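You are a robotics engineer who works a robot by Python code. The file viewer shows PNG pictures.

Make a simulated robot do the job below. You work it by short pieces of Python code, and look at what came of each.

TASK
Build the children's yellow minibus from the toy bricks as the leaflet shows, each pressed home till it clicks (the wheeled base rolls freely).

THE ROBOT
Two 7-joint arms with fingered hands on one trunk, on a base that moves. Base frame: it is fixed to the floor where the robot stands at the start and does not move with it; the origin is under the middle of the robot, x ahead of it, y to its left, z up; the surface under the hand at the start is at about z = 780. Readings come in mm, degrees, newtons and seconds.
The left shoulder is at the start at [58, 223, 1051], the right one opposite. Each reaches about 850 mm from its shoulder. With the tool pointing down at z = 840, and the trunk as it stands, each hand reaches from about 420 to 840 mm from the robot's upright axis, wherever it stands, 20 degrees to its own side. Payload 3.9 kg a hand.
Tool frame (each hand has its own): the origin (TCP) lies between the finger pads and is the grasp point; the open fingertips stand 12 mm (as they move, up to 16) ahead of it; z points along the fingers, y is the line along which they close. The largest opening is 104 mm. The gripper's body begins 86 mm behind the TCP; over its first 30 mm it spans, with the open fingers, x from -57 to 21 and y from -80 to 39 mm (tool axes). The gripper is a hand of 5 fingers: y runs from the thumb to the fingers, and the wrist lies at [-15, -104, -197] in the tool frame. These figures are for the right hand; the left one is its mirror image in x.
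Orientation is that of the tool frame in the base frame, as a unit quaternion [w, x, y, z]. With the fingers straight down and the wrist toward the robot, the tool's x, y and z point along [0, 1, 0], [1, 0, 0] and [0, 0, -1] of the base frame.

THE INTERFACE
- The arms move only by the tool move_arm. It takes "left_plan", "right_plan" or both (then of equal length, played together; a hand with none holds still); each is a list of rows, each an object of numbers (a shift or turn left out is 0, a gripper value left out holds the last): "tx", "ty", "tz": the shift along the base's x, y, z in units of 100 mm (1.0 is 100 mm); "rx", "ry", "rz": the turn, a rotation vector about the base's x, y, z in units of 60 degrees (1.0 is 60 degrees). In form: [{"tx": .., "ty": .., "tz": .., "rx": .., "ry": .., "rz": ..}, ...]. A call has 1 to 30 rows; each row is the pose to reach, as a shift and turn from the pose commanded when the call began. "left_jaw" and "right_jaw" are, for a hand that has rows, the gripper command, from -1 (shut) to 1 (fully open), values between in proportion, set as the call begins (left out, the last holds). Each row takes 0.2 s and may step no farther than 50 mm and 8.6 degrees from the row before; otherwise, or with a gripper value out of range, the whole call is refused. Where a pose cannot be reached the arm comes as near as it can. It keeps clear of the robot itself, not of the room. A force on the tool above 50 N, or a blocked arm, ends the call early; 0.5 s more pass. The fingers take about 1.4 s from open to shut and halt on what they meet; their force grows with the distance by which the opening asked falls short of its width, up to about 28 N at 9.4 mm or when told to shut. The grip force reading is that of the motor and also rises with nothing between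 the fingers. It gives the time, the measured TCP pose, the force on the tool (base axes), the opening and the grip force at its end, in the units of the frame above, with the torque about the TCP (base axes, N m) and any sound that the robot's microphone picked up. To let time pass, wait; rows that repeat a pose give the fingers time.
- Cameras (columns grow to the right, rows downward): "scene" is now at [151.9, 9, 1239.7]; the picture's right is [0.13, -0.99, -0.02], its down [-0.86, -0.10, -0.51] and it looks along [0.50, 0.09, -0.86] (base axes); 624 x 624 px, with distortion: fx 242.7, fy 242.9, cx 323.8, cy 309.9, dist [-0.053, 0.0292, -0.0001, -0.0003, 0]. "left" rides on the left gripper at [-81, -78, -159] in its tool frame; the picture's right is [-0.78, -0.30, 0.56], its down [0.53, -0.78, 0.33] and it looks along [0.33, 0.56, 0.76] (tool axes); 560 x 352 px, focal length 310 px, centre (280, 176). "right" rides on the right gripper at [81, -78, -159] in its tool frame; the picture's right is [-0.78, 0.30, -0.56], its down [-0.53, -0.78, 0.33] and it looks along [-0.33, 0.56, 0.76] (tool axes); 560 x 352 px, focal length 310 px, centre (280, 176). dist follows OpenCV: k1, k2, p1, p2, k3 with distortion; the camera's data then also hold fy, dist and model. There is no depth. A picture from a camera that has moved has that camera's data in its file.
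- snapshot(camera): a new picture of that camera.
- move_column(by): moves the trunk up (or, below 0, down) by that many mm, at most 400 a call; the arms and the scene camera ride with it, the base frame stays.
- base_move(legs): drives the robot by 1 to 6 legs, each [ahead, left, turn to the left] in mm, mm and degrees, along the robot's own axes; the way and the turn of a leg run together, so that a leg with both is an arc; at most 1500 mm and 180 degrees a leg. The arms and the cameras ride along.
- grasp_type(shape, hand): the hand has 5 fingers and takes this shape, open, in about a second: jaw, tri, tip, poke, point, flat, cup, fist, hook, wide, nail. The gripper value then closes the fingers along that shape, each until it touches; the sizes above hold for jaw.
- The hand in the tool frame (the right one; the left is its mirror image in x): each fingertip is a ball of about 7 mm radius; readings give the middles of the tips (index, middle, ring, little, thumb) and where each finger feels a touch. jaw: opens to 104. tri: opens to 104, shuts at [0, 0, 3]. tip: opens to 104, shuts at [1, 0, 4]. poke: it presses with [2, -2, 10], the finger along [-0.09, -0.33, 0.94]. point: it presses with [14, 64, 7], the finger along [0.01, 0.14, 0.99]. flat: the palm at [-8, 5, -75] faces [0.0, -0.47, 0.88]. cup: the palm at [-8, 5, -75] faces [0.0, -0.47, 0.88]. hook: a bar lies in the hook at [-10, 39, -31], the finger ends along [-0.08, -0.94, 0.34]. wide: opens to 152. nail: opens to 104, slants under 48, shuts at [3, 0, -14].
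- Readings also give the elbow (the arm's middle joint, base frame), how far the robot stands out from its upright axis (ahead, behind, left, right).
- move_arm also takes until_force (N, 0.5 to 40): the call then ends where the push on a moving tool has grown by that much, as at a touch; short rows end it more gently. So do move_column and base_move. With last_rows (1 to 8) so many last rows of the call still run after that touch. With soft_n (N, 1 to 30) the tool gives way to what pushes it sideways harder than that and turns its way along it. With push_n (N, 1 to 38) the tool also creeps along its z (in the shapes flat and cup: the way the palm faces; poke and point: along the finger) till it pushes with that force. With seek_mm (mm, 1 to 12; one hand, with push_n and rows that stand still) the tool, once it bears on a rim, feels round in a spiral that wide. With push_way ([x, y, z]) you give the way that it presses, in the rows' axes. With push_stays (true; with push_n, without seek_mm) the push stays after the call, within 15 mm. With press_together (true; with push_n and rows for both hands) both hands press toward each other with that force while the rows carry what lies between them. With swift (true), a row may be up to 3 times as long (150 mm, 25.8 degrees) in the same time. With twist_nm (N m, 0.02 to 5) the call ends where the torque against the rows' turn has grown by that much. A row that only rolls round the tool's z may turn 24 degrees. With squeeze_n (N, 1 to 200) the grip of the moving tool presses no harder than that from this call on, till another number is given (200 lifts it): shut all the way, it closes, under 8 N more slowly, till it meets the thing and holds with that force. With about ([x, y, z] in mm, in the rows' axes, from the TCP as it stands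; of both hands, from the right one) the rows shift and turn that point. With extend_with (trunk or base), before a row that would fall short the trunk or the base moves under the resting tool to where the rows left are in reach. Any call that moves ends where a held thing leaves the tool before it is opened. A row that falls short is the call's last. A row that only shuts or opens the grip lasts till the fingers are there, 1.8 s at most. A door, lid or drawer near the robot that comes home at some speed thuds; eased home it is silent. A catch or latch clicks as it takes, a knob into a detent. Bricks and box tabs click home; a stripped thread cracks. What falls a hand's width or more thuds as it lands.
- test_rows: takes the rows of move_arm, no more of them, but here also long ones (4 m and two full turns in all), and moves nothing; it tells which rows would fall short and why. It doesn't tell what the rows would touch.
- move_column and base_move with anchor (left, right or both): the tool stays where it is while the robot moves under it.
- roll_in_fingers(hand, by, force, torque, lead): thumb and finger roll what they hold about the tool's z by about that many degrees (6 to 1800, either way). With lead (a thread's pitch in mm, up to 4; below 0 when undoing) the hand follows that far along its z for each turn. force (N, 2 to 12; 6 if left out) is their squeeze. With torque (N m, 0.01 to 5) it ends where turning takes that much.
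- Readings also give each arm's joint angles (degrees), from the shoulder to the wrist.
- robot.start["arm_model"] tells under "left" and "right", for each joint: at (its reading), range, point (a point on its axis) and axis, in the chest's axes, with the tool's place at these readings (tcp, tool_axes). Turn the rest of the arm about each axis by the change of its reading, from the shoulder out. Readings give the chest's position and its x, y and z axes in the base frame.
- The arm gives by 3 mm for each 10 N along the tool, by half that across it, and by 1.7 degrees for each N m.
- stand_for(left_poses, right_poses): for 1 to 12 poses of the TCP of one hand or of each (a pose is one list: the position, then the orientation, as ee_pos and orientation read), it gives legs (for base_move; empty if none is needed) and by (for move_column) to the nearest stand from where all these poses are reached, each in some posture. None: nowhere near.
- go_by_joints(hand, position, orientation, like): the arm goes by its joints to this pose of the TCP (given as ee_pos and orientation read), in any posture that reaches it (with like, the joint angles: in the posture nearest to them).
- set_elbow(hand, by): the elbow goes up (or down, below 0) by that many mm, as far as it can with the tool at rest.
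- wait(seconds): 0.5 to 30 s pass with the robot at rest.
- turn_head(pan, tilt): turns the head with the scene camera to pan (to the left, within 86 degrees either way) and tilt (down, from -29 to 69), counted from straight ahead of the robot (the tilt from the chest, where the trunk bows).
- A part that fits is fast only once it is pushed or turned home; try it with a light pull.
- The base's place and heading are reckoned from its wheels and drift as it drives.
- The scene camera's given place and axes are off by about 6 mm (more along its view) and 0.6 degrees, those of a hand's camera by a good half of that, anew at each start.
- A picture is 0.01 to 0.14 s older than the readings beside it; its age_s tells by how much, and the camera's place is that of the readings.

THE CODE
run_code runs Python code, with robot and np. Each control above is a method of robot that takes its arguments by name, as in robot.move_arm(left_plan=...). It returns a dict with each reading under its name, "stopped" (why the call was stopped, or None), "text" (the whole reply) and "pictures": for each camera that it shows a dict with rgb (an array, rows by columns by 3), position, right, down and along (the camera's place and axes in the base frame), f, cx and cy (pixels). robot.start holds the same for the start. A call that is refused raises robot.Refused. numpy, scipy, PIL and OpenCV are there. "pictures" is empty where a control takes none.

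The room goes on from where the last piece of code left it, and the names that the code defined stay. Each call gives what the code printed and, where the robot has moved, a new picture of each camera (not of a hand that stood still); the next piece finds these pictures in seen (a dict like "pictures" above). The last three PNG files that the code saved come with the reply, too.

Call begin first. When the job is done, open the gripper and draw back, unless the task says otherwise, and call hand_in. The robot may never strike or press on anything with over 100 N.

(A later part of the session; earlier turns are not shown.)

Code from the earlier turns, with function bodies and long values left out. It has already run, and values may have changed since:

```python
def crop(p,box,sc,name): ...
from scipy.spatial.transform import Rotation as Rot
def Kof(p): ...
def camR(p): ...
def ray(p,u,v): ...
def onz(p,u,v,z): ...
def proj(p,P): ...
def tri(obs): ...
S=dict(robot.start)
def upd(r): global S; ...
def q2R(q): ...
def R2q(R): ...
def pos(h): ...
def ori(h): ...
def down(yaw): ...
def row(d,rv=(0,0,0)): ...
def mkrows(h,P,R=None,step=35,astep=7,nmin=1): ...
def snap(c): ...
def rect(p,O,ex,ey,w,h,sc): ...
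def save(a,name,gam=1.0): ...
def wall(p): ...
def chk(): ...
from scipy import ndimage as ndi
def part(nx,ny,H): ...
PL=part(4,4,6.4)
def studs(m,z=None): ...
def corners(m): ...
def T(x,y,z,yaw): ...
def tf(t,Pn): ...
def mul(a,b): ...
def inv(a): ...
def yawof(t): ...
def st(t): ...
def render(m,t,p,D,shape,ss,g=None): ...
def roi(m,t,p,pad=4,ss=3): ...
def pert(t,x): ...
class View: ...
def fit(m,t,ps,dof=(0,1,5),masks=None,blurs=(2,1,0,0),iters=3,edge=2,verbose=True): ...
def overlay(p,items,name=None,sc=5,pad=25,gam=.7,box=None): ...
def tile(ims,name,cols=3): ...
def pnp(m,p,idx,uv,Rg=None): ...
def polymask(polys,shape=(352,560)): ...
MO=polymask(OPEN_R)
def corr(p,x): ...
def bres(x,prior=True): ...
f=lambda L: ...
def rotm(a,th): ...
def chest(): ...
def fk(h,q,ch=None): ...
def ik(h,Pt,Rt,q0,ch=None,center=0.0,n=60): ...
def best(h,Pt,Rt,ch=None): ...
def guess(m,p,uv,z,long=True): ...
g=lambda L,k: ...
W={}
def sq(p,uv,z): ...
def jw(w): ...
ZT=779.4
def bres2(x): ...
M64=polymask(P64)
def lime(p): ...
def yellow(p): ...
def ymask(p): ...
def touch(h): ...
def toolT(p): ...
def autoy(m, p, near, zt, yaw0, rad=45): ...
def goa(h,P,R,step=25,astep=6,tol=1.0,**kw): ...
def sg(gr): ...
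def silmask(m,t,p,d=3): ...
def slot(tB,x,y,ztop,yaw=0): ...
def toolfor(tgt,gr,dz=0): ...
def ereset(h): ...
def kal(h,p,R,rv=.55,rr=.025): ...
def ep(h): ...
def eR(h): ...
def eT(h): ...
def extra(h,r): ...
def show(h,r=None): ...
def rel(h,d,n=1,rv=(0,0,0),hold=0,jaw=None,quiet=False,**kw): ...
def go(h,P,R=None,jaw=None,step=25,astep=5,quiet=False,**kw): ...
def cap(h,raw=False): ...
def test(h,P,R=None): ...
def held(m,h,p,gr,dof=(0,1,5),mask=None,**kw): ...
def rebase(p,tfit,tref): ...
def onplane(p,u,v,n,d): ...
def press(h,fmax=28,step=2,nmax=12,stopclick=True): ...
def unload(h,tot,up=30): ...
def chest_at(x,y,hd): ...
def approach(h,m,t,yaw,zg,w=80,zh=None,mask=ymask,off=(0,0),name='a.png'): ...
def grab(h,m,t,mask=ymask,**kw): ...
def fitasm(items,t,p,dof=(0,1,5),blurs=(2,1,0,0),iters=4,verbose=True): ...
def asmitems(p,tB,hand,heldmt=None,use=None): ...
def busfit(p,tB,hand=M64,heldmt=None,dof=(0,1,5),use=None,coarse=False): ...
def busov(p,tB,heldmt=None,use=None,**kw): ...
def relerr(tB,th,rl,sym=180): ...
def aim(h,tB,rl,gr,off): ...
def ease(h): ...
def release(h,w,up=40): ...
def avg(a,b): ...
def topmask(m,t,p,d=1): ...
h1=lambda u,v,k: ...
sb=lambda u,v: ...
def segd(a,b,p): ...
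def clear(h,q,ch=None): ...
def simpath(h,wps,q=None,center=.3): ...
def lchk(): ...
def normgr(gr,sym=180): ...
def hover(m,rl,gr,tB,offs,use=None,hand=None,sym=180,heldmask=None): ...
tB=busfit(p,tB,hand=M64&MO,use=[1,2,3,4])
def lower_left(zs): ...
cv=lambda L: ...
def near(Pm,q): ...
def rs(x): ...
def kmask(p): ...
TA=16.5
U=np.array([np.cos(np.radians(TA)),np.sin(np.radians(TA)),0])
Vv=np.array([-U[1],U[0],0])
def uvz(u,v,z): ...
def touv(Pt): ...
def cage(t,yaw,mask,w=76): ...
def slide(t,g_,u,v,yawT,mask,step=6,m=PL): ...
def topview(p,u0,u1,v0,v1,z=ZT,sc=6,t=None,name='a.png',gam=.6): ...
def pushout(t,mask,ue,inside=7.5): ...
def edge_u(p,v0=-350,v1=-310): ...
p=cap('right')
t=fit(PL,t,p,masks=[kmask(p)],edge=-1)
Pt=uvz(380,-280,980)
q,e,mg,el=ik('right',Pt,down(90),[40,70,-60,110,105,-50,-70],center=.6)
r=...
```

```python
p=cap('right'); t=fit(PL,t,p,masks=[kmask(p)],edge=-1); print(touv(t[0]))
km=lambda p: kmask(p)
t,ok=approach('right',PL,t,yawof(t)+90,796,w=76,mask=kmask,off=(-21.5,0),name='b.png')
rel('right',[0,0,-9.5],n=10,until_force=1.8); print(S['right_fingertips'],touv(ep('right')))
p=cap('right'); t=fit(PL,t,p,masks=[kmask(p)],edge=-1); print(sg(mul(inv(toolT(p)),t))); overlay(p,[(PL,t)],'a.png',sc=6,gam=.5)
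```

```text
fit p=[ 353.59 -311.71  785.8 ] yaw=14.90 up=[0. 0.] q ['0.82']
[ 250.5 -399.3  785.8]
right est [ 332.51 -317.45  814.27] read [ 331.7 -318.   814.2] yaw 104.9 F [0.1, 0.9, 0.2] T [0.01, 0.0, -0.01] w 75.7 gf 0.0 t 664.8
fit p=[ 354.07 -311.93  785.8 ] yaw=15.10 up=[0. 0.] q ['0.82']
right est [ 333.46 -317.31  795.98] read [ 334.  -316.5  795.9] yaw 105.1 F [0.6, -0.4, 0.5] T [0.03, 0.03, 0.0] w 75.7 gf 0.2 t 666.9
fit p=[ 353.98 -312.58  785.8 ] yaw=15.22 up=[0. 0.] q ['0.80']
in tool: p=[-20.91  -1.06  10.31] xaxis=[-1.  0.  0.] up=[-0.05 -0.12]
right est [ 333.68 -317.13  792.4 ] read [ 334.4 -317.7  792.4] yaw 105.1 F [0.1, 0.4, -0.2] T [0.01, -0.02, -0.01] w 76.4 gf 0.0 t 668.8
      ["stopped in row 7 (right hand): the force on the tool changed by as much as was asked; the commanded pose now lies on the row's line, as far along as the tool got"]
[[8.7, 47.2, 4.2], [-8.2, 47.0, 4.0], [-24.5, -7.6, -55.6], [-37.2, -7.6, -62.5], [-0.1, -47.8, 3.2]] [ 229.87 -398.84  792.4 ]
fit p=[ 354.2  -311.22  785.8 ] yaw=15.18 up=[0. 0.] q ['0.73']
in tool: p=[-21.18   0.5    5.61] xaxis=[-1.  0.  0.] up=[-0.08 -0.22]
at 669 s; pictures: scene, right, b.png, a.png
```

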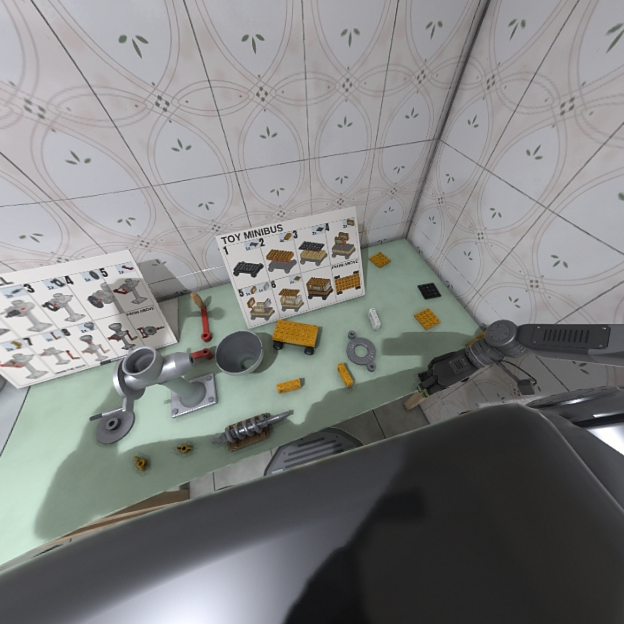

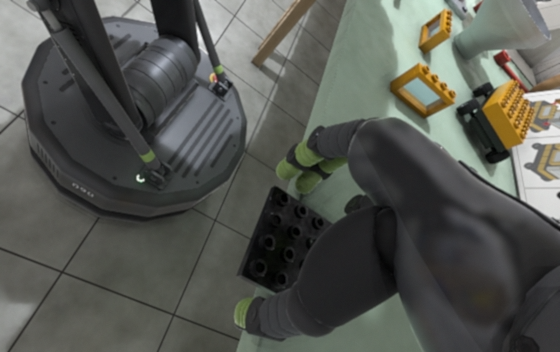

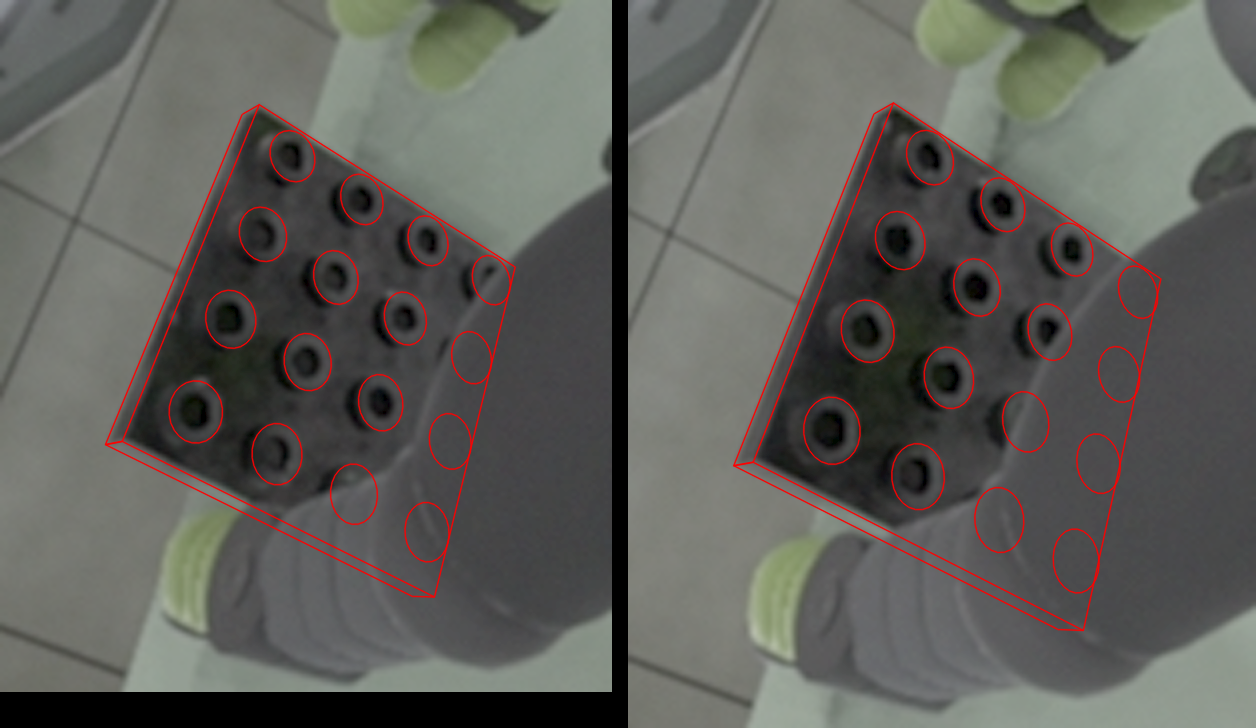

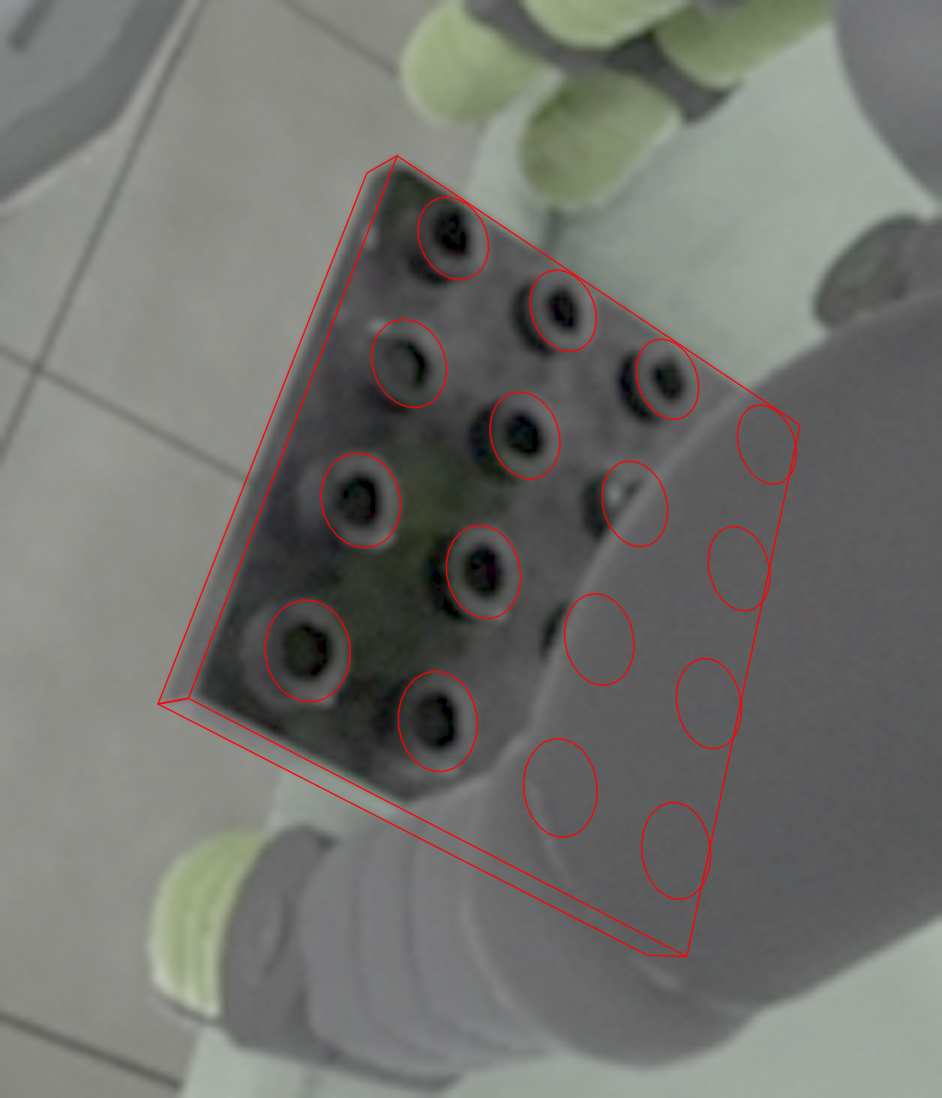

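```python
rel('right',-U*3+[0,0,.5],n=2,quiet=True)
r=rel('right',[0,0,786.8-ep('right')[2]],n=8,until_force=2); print(touv(ep('right')))
if not r['stopped']:
    rel('right',U*4,n=8,until_force=1.5); print(S['right_fingertips'],touv(ep('right')))
p=cap('right'); t=fit(PL,t,p,masks=[kmask(p)],edge=-1); print(sg(mul(inv(toolT(p)),t))); overlay(p,[(PL,t)],'a.png',sc=6,gam=.5)
```

```text
right est [ 330.97 -317.68  786.88] read [ 331.1 -317.7  787.1] yaw 105.1 F [0.0, -0.3, -0.8] T [-0.01, -0.02, 0.02] w 76.4 gf 0.1 t 671.3
[ 227.11 -398.6   786.88]
right est [ 332.81 -317.08  787.34] read [ 332.8 -317.   788.7] yaw 105.1 F [-1.4, -0.8, 1.4] T [0.09, 0.02, 0.09] w 76.3 gf 0.2 t 673.5
      ["stopped in row 8 (right hand): the force on the tool changed by as much as was asked; the commanded pose now lies on the row's line, as far along as the tool got", 'right_touch: [-, [-13.7, 47.2, 7.5], -, -, -]']
[[8.7, 47.2, 4.2], [-8.7, 47.1, 3.7], [-24.5, -7.6, -55.6], [-37.2, -7.6, -62.5], [0.1, -48.5, 2.5]] [ 229.05 -398.55  787.34]
fit p=[ 353.52 -311.2   785.8 ] yaw=15.17 up=[0. 0.] q ['0.73']
in tool: p=[-21.68  -0.11   1.87] xaxis=[-1. -0.  0.] up=[-0.13 -0.3 ]
at 673 s; pictures: scene, right, a.png
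```

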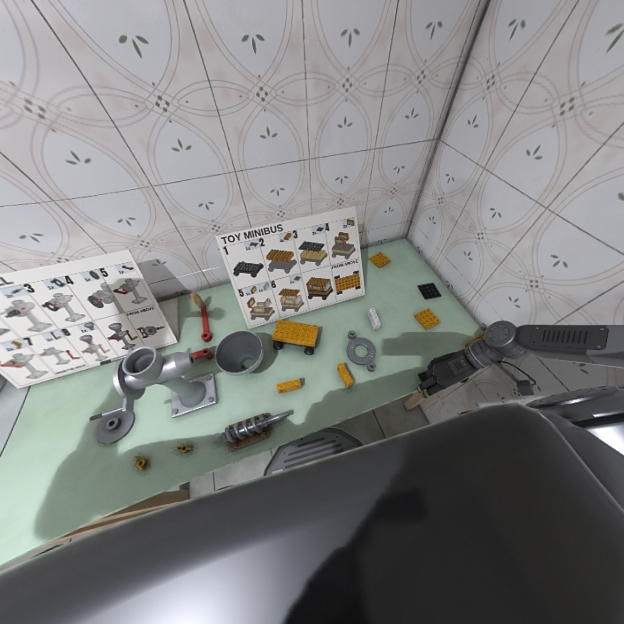

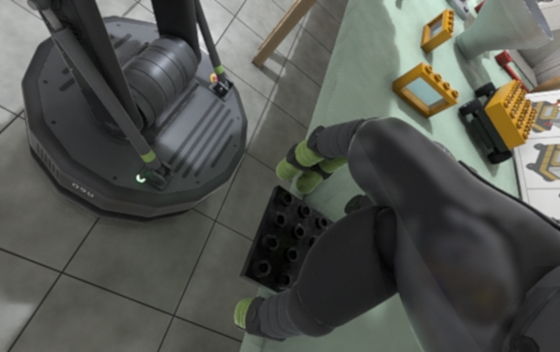

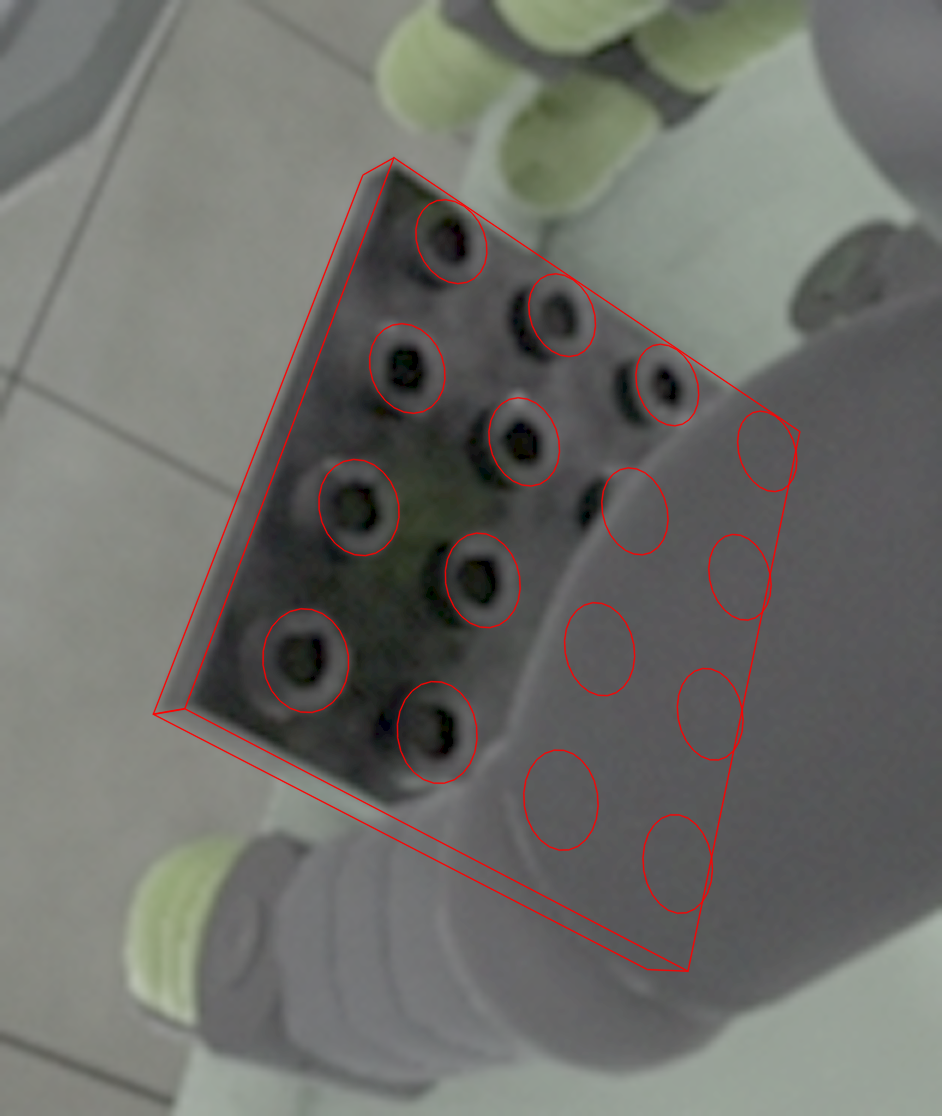

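```python
rel('right',[0,0,0],hold=3,jaw=jw(68),squeeze_n=8,quiet=True)
t,gr,p=grab('right',PL,t,mask=kmask,squeeze_n=8); i1=overlay(p,[(PL,t)],sc=5,gam=.5); save(i1,'a.png')
```

```text
right est [ 332.56 -316.77  787.62] read [ 332.3 -316.4  788.1] yaw 105.2 F [-1.5, 0.4, 0.7] T [0.03, -0.02, 0.03] w 58.2 gf 7.9 t 676.3
      ['right_touch: [[7.8, 30.7, 4.2], [-9.1, 32.3, 3.6], -, -, [0.3, -32.2, 3.2]]']
[[8.2, 35.8, 3.6], [-7.7, 37.3, 3.3], [-24.2, -7.0, -61.7], [-35.9, -7.0, -68.4], [0.6, -38.4, 2.8]]
in tool: p=[-22.95  -0.13   1.88] xaxis=[-1.    0.02  0.  ] up=[-0.13 -0.3 ]
at 676 s; pictures: scene, right, a.png
```

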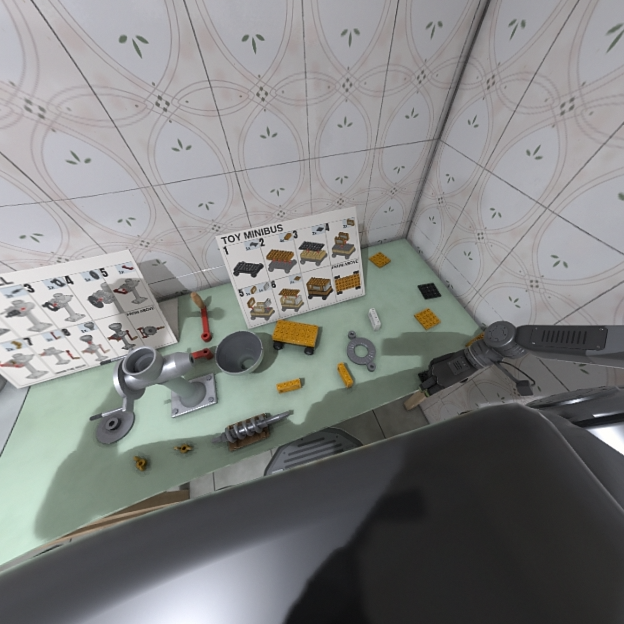

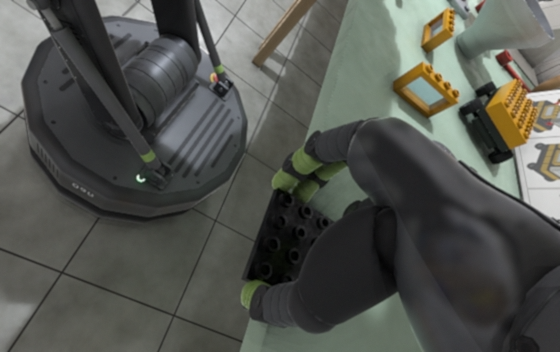

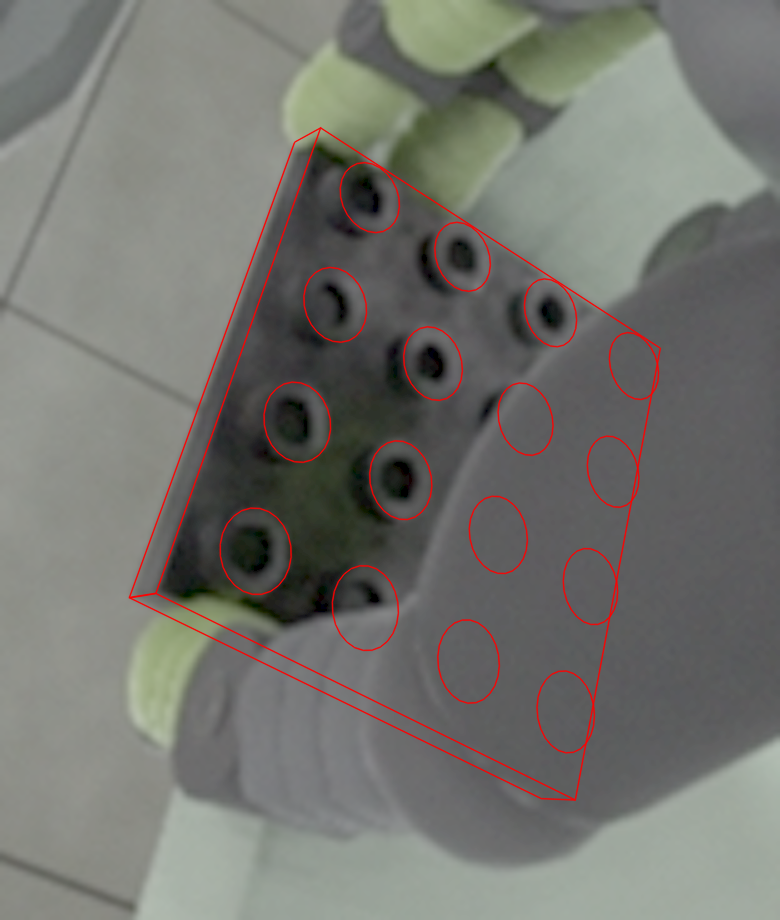

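```python
gr=normgr(gr,90); print(sg(gr))
r=rel('right',[0,0,8],n=6)
p=cap('right'); th,gr2=held(PL,'right',p,gr,mask=kmask(p),dof=range(6),edge=-1); i1=overlay(p,[(PL,mul(toolT(p),gr))],sc=5,gam=.5)
if not r['stopped']:
    r=rel('right',U*60+[0,0,8],n=12)
    p=cap('right'); th,gr2=held(PL,'right',p,gr,mask=kmask(p),dof=range(6),edge=-1); th,gr2=held(PL,'right',p,gr,mask=kmask(p),edge=-1)
i2=overlay(p,[(PL,mul(toolT(p),gr))],sc=5,gam=.5); tile([i1,i2],'a.png')
```

```text
in tool: p=[-22.95  -0.13   1.88] xaxis=[ 0.02  1.   -0.01] up=[-0.13 -0.3 ]
right est [ 332.57 -316.56  795.44] read [ 332.6 -315.9  794.7] yaw 105.2 F [-0.3, 0.1, -0.2] T [-0.03, 0.01, 0.05] w 57.8 gf 7.6 t 677.7
      ['right_touch: [[8.1, 30.9, 4.0], [-8.8, 31.1, 4.7], -, -, [0.4, -32.2, 3.0]]']
held in tool: p=[-23.34  -0.17   3.34] xaxis=[ 0.01  1.   -0.02] up=[-1.21 -0.93]
right est [ 390.39 -299.27  803.44] read [ 391.2 -298.9  803.5] yaw 105.2 F [0.0, -1.1, 0.4] T [-0.03, -0.03, 0.0] w 59.4 gf 8.1 t 680.6
      ['right_touch: [[7.8, 31.5, 4.0], [-8.2, 30.8, 4.2], -, -, [0.1, -32.7, 3.1]]']
held in tool: p=[-23.41  -0.43   3.33] xaxis=[ 0.02  1.   -0.02] up=[-1.69 -1.  ]
held in tool: p=[-22.92  -1.2    1.88] xaxis=[ 0.01  1.   -0.01] up=[-0.13 -0.3 ]
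at 681 s; pictures: scene, right, a.png
```

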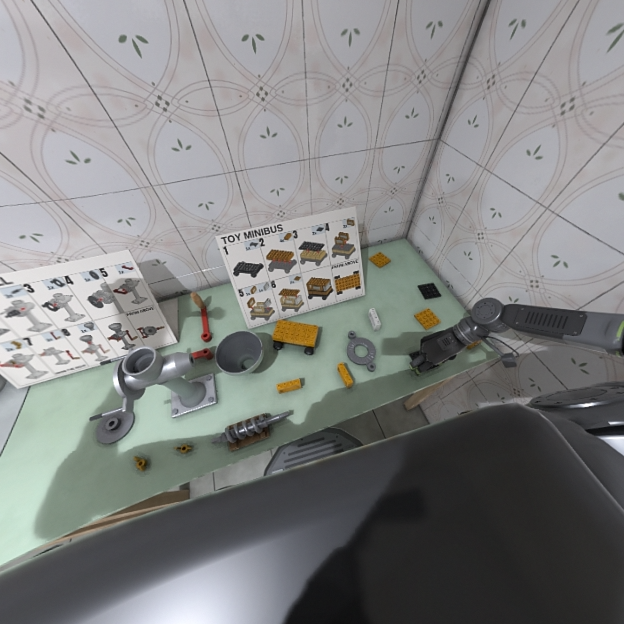

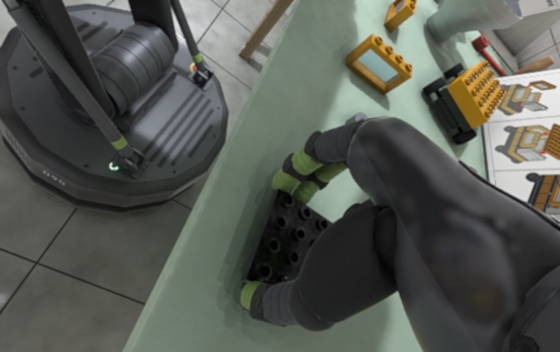

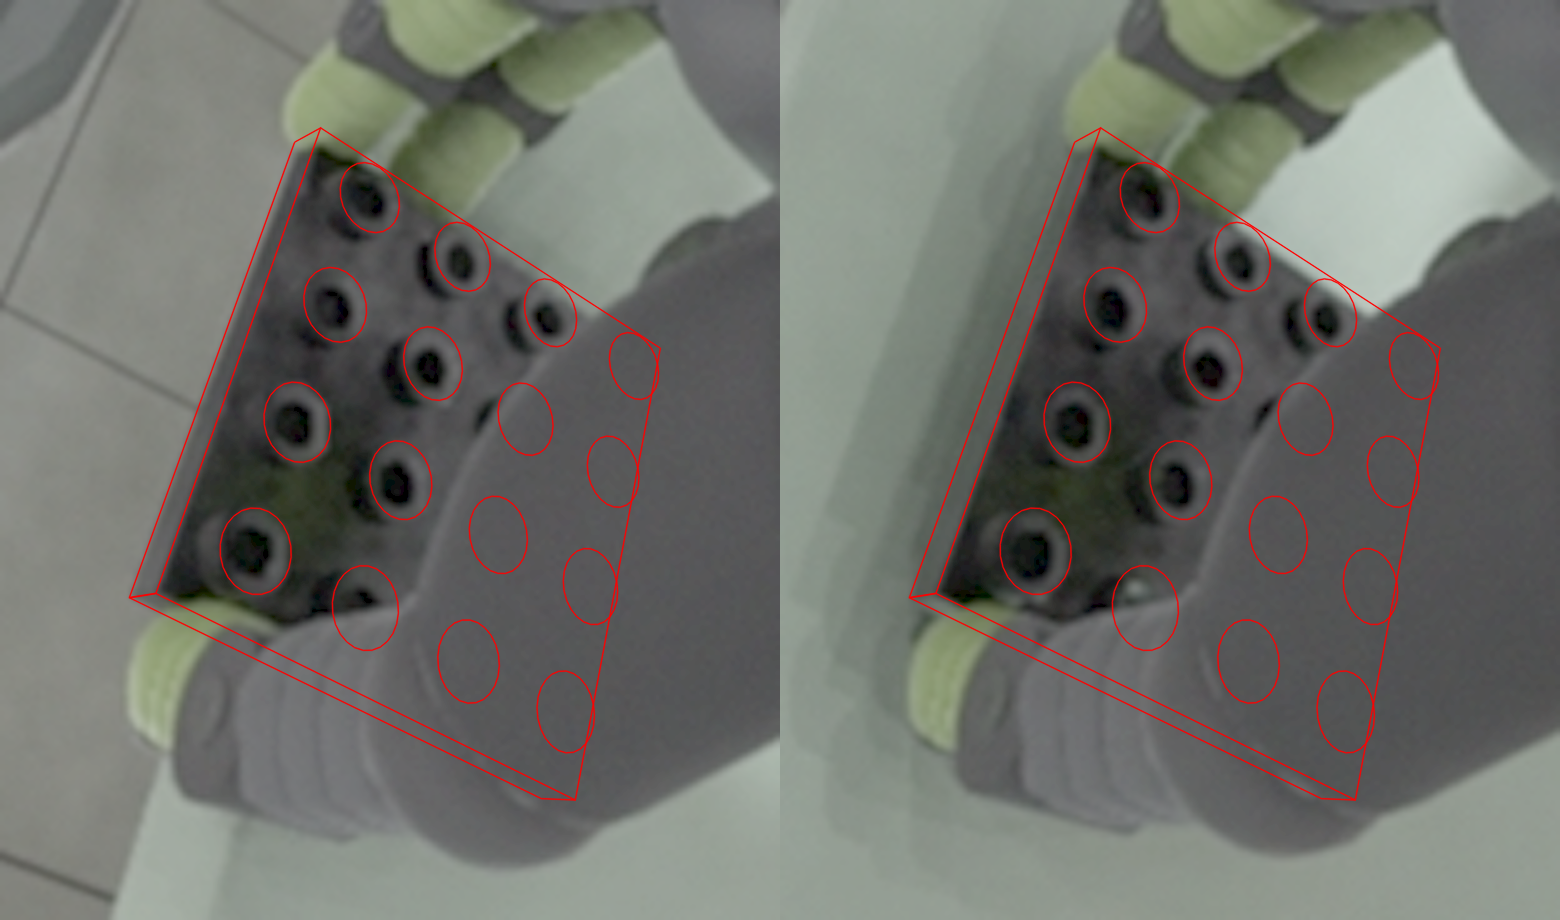

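```python
gr=(np.array([-23.1,-0.7,2.6]),gr[1]*Rot.from_euler('z',-0.3,degrees=True))
go('right',uvz(340,-390,880),down(100),step=8,astep=3); print(S['right_joint angles'])
go('right',uvz(420,-330,900),down(50),step=10,astep=3); print(S['right_joint angles'])
go('right',[490,-60,900],down(5),step=10,astep=3); print(S['right_joint angles'])
go('right',[495,20,880],down(-13),step=8,astep=3); print(S['right_joint angles'])
p=cap('right'); th,gr6=held(PL,'right',p,gr,mask=kmask(p)&~yellow(p),dof=range(6),edge=-1); th,gr2=held(PL,'right',p,gr,mask=kmask(p)&~yellow(p),edge=-1)
tB=busfit(p,tB,heldmt=(PL,th),use=[1,2,3,4],coarse=True); busfit(p,tB,heldmt=(PL,th),use=[1,2,3,4],dof=(0,1,2,5))
save(busov(p,tB,(PL,th),use=[1,2,3,4]),'a.png')
```

```text
right est [ 437.09 -277.63  879.9 ] read [ 437.7 -278.1  879.7] yaw 100.1 F [0.5, 0.8, -0.1] T [-0.02, -0.01, -0.01] w 59.4 gf 8.0 t 683.4
      ['right_touch: [[8.0, 32.0, 3.7], [-8.2, 30.9, 4.9], -, -, [0.5, -32.9, 3.0]]']
[22.1, 83.3, -52.5, 101.5, 119.6, -55.4, -91.9]
right est [ 495.55 -197.18  899.71] read [ 495.2 -197.2  899.6] yaw 49.8 F [0.5, -0.5, -0.1] T [-0.07, 0.01, -0.01] w 58.6 gf 8.3 t 687.5
      ['right_touch: [[7.8, 31.0, 3.6], [-9.3, 30.7, 3.4], -, -, [-0.2, -32.4, 3.0]]']
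[25.0, 79.3, -52.9, 116.9, 68.0, -33.6, 0.2]
right est [490.66 -59.93 900.44] read [490.9 -59.9 900.6] yaw 5.1 F [0.4, -0.3, -0.5] T [0.02, -0.01, 0.03] w 58.6 gf 7.9 t 691.5
      ['right_touch: [[8.0, 31.4, 3.9], [-9.4, 31.6, 4.0], -, -, [0.1, -32.6, 3.0]]']
[26.3, 42.6, -52.6, 125.8, 13.1, -88.5, 66.9]
right est [495.11  20.17 880.33] read [495.2  20.3 880.6] yaw -13.0 F [0.3, 0.4, 0.6] T [0.02, -0.01, 0.02] w 58.6 gf 8.1 t 694.1
      ['right_touch: [[8.0, 30.8, 3.7], [-8.5, 31.1, 3.8], -, -, [0.2, -32.5, 3.2]]']
[29.2, 21.3, -57.7, 111.9, -1.1, -103.9, 79.6]
held in tool: p=[-22.65  -0.95   1.97] xaxis=[ 0.01  1.   -0.01] up=[-0.58 -0.26]
held in tool: p=[-23.11  -0.6    2.6 ] xaxis=[ 0.01  1.   -0.01] up=[-0.13 -0.3 ]
asm p=[509.4   85.04 811.6 ] yaw=-103.60 up=[ 0. -0.] q ['0.77/6753', '0.76/6021', '0.72/4924', '0.73/4268']
asm p=[509.45  85.03 811.46] yaw=-103.60 up=[ 0. -0.] q ['0.77/6703', '0.76/6012', '0.72/4940', '0.73/4256']
at 694 s; pictures: scene, right, a.png
```

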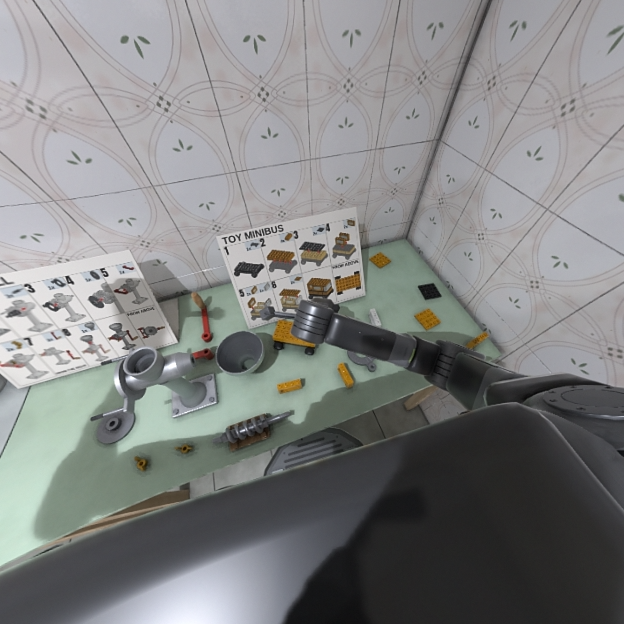

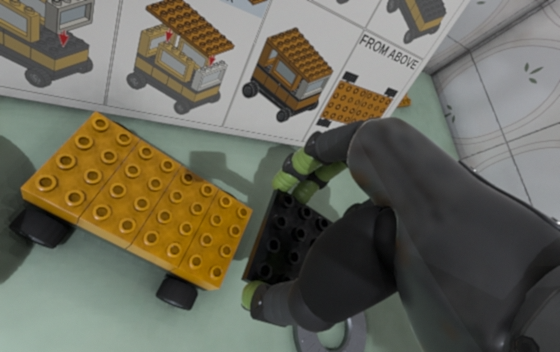

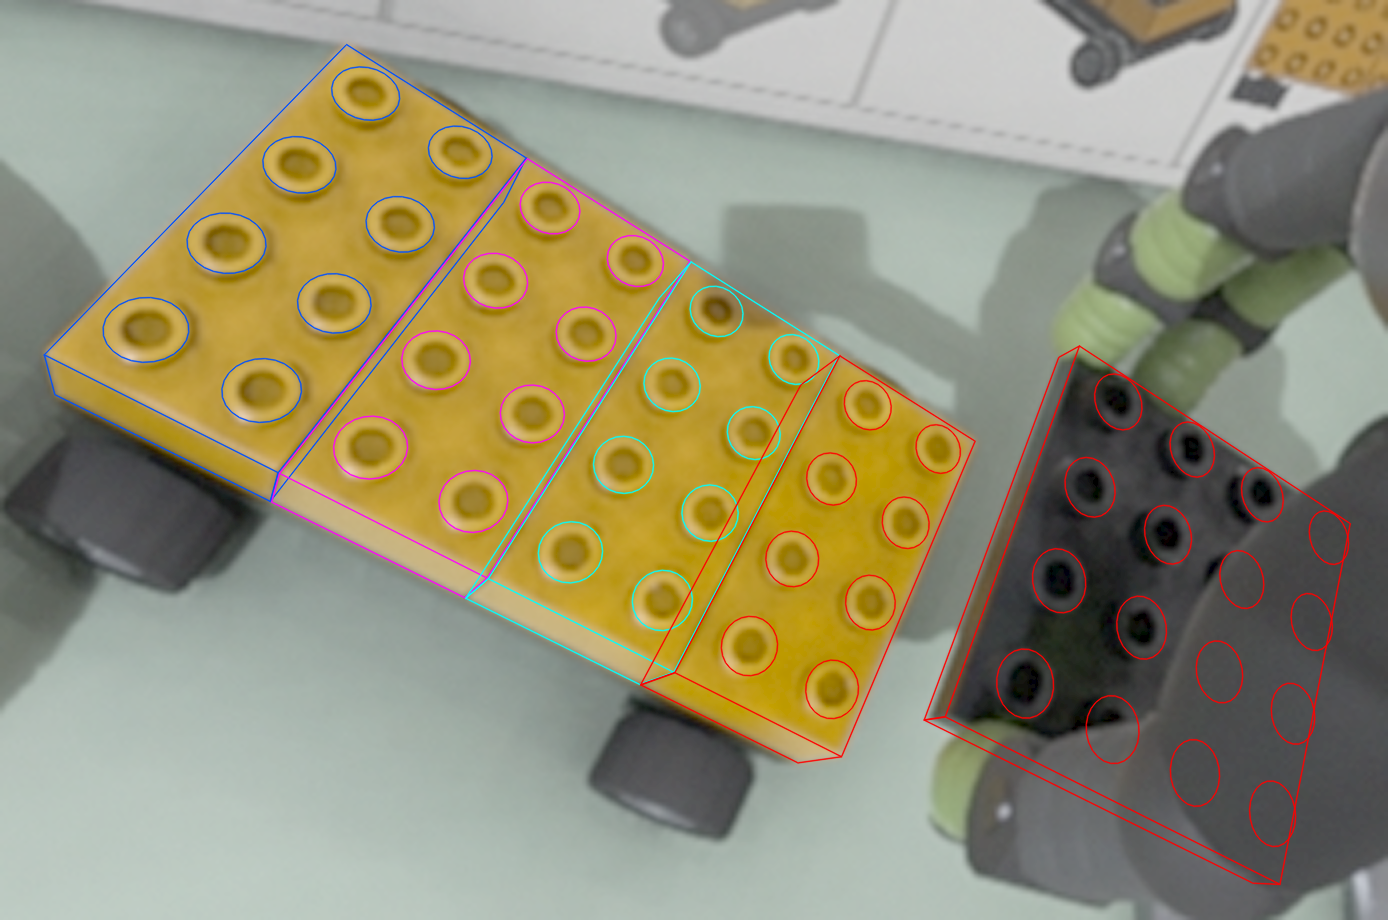

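```python
gr=avg(gr,gr2)
rl=T(-32,0,25.6,90)
print(test('right',*aim('right',tB,rl,gr,[0,0,8])))
tB,d,dy,p=hover(PL,rl,gr,tB,[([64,0,25],8),([48,0,9],4),([24,0,8],4)],use=[1,2],sym=90)
tBa=tB
go('right',*aim('right',tB,rl,gr,[0,0,7]),step=4,until_force=3); print(S['right_joint angles'])
p=cap('right'); th,gr2=held(PL,'right',p,gr,mask=kmask(p)&~yellow(p),edge=-1); relerr(tB,th,rl,90)
tB2=busfit(p,tB,heldmt=(PL,th),use=[1,2,3,4]); relerr(tB2,th,rl,90)
save(busov(p,tB,(PL,th),use=[1],sc=6),'b.png')
```

```text
every row is in reach
right est [508.14  75.63 864.66] read [507.9  74.6 864.5] yaw -14.4 F [-1.0, 0.2, -0.1] T [0.0, 0.05, -0.03] w 58.6 gf 8.6 t 696.9
asm p=[509.01  84.81 811.6 ] yaw=-103.48 up=[ 0. -0.] q ['0.72/6097', '0.71/4874']
  part minus slot (bus frame): [64.65  0.04 24.75] dyaw -0.11 tilt [0.01 0.07]
right est [511.71  91.39 848.29] read [512.   91.1 846.9] yaw -14.3 F [-0.2, -0.4, -0.2] T [0.03, -0.04, -0.04] w 58.6 gf 8.2 t 698.5
asm p=[508.46  84.49 811.6 ] yaw=-103.44 up=[ 0. -0.] q ['0.68/6386', '0.64/2760']
  part minus slot (bus frame): [47.54  0.43  8.52] dyaw -0.09 tilt [0.   0.05]
right est [516.65 114.62 847.9 ] read [516.7 115.  848.5] yaw -14.2 F [-0.6, 0.3, -0.2] T [0.01, 0.0, -0.04] w 58.6 gf 7.6 t 700.2
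asm p=[508.39  84.31 811.6 ] yaw=-103.49 up=[ 0. -0.] q ['0.65/4984']
  part minus slot (bus frame): [23.61 -0.    8.3 ] dyaw -0.01 tilt [-0.01  0.03]
right est [522.23 137.47 846.76] read [522.4 136.7 846.8] yaw -14.3 F [1.1, 0.1, -0.7] T [0.0, -0.02, 0.02] w 58.6 gf 7.9 t 701.8
      ['right_touch: [[8.0, 30.9, 4.2], [-8.1, 31.0, 3.8], -, -, [1.6, -32.2, 2.7]]']
[36.3, 2.0, -61.8, 84.5, -4.0, -97.7, 83.5]
held in tool: p=[-22.96  -0.84   2.6 ] xaxis=[ 0.01  1.   -0.01] up=[-0.13 -0.3 ]
  part minus slot (bus frame): [-0.01 -0.22  6.91] dyaw -0.51 tilt [0.   0.04]
asm p=[509.03  84.21 811.6 ] yaw=-103.32 up=[ 0. -0.] q ['0.92/1384']
  part minus slot (bus frame): [ 0.04 -0.77  6.91] dyaw -0.68 tilt [0.   0.04]
at 702 s; pictures: scene, right, a.png, b.png
```

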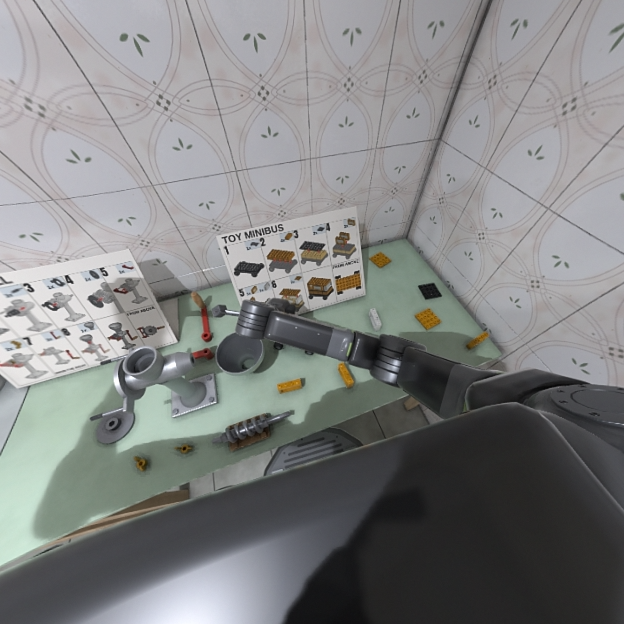

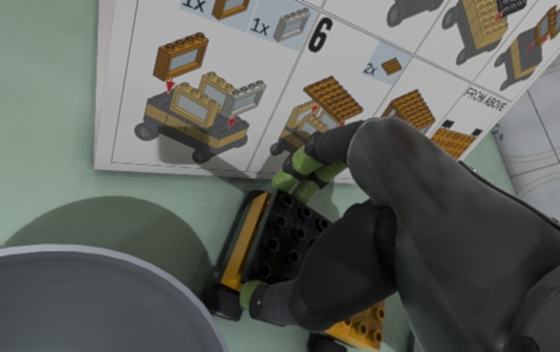

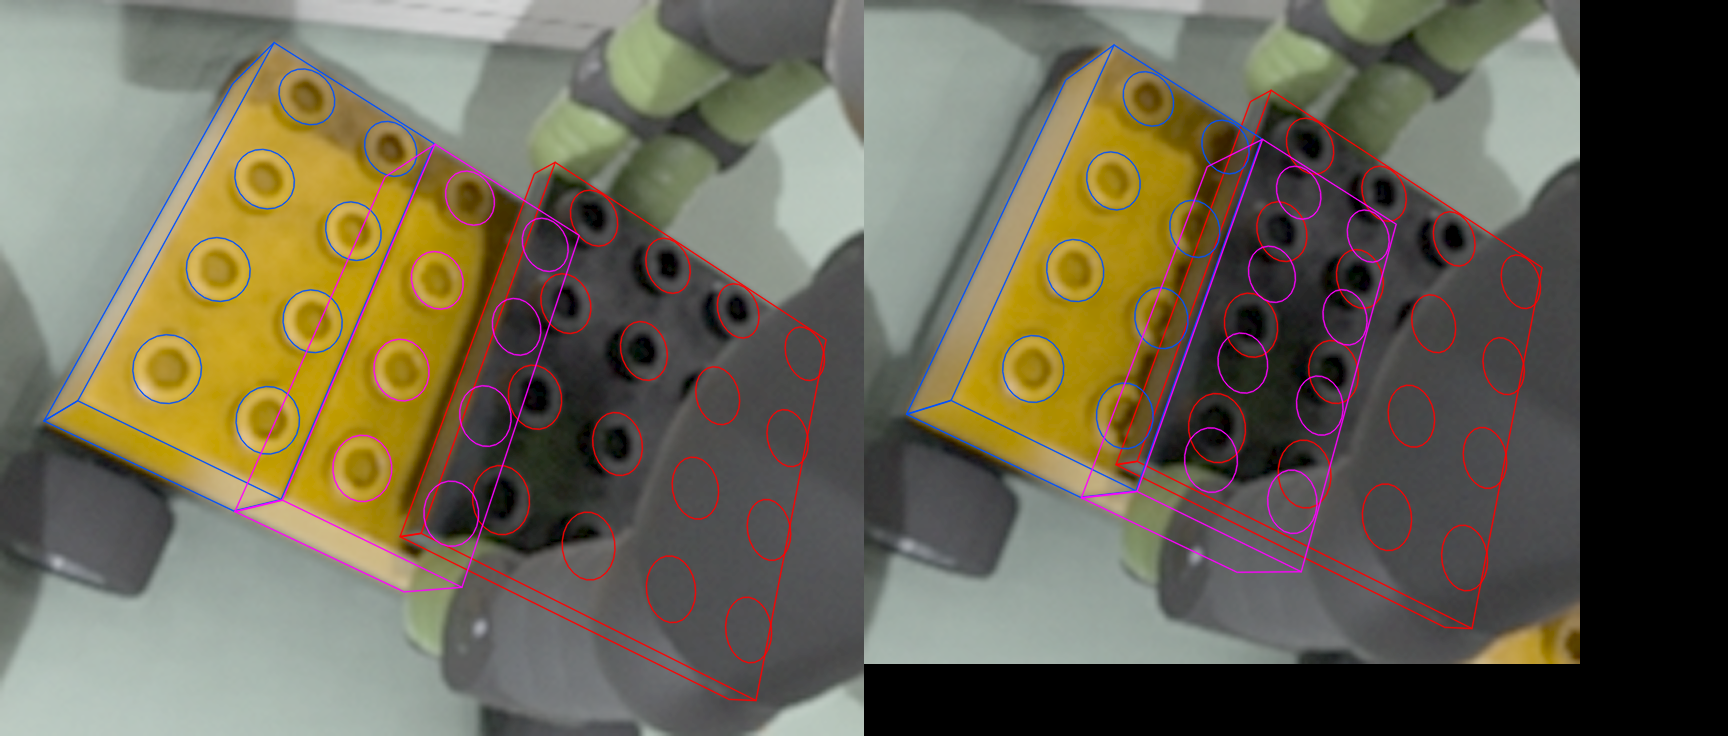

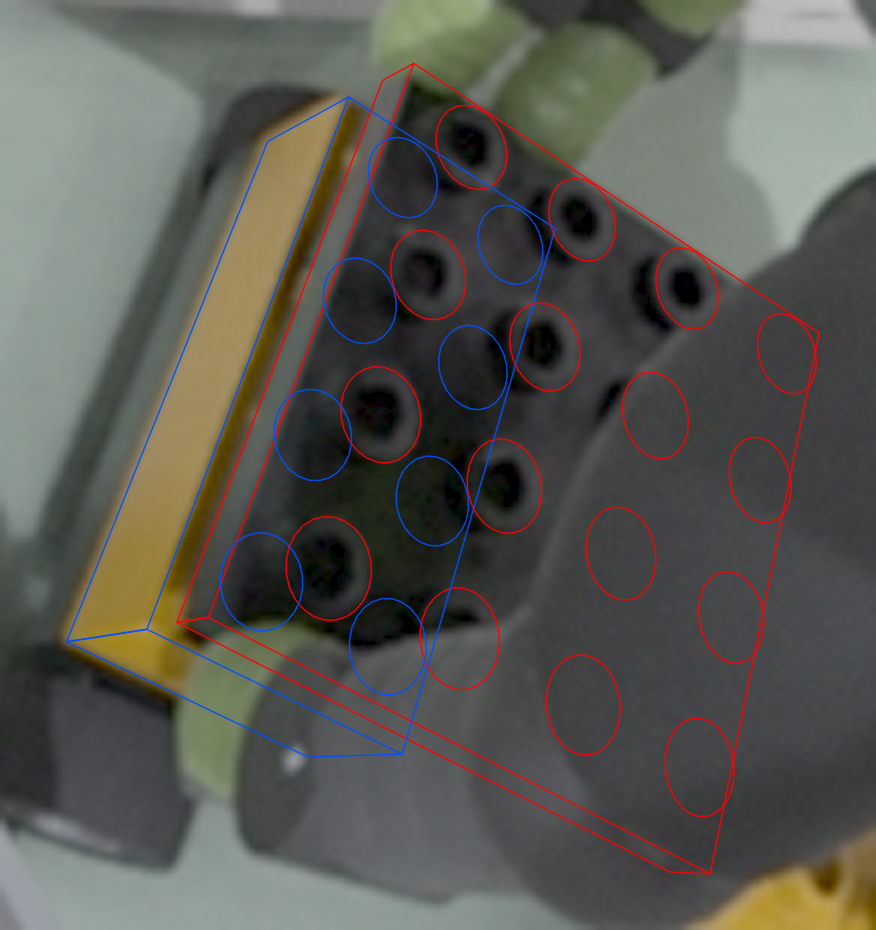

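```python
rel('right',tB[1].apply([0,.4,0]),n=1,rv=[0,0,.3],quiet=True)
rel('right',[0,0,-7],n=10,until_force=2.5)
p=cap('right'); th,gr2=held(PL,'right',p,gr,mask=kmask(p)&~yellow(p),edge=-1); relerr(tB,th,rl,90); i1=busov(p,tB,(PL,th),use=[1],sc=5)
rel('right',[0,0,-1.5],n=2,hold=1)
ease('right')
for w in (64,72,82): rel('right',[0,0,0],hold=2,jaw=jw(w),quiet=True); print(S['right_grip_width'],touch('right'))
rel('right',[0,0,12],n=6,quiet=True); rel('right',[0,0,20],n=5)
def inspect(m,rl,tB,use,views,maskf,sym=90,edge=-1,name='b.png'):
    V2=[]; Ms=[]
    for Pb,yw in views:
        go('right',tf(tB,Pb),down(yawof(tB)+90+yw),step=10,astep=4,quiet=True)
        p=cap('right'); t1=busfit(p,tB,hand=M64&MO,heldmt=(m,mul(tB,rl)),use=use,dof=(0,1,2,5)); V2.append(rebase(p,t1,T(0,0,0,0))); Ms.append(maskf(p)); tB=(np.r_[t1[0][:2],811.6],t1[1])
    t=fit(m,(rl[0]+[0,0,1.5],rl[1]),V2,masks=Ms,dof=(0,1,2,5),iters=5,edge=edge,verbose=False); print(' level fit',t[0]-rl[0],'dyaw %.2f'%(yawof(t)-yawof(rl)))
    t=fit(m,t,V2,masks=Ms,dof=range(6),iters=5,edge=edge); print(' 6dof',t[0]-rl[0])
    tile([overlay(p,[(m,t)],sc=6,gam=.5,pad=15) for p in V2],name); return tB,t
kym=lambda p:kmask(p)&~yellow(p)
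tB,t=inspect(PL,rl,tB,[1,2,3,4],[([30,-10,75],0),([25,10,70],50)],kym)
save(i1,'a.png')
```

```text
right est [522.67 137.48 842.1 ] read [522.6 137.5 842.1] yaw -14.0 F [1.0, -0.2, 1.6] T [-0.01, 0.0, -0.02] w 58.5 gf 8.5 t 704.7
      ["stopped in row 10 (right hand): the force on the tool changed by as much as was asked; the commanded pose now lies on the row's line, as far along as the tool got", 'right_touch: [[7.9, 30.9, 3.7], [-7.8, 31.1, 4.0], -, -, [0.2, -31.5, 3.2]]']
held in tool: p=[-23.26  -0.59   2.6 ] xaxis=[ 0.01  1.   -0.01] up=[-0.13 -0.3 ]
  part minus slot (bus frame): [0.43 0.67 1.85] dyaw 0.07 tilt [ 0.04 -0.2 ]
right est [522.63 137.36 840.61] read [522.7 137.7 841.6] yaw -14.0 F [-0.4, 0.0, 3.1] T [-0.02, -0.03, 0.02] w 58.5 gf 8.7 t 705.3
      ['right_touch: [[7.8, 31.4, 3.8], [-7.7, 30.8, 4.0], -, -, [0.5, -32.9, 3.3]]']
right est [522.61 137.48 841.85] read [522.6 137.6 841.8] yaw -14.0 F [-0.3, 0.0, 2.4] T [0.0, -0.03, 0.0] w 58.5 gf 8.0 t 705.9
64.7 []
72.9 []
83.3 []
right est [521.9  136.73 874.27] read [521.2 135.9 874.3] yaw -14.0 F [0.1, 0.0, -0.1] T [-0.02, 0.01, 0.0] w 83.3 gf 0.0 t 712.7
asm p=[509.58  84.54 811.38] yaw=-103.54 up=[ 0. -0.] q ['0.89/242', '0.98/199', '0.77/3362', '0.80/2851']
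asm p=[509.4   84.64 811.36] yaw=-103.18 up=[ 0. -0.] q ['0.78/329', '0.96/357', '0.67/4126', '0.72/3785']
 level fit [-0.21 -0.19  3.87] dyaw 0.30
fit p=[-32.14  -0.27  29.65] yaw=90.06 up=[-0.85 -0.26] q ['0.80', '0.84']
 6dof [-0.14 -0.27  4.05]
at 718 s; pictures: scene, right, b.png, a.png
```

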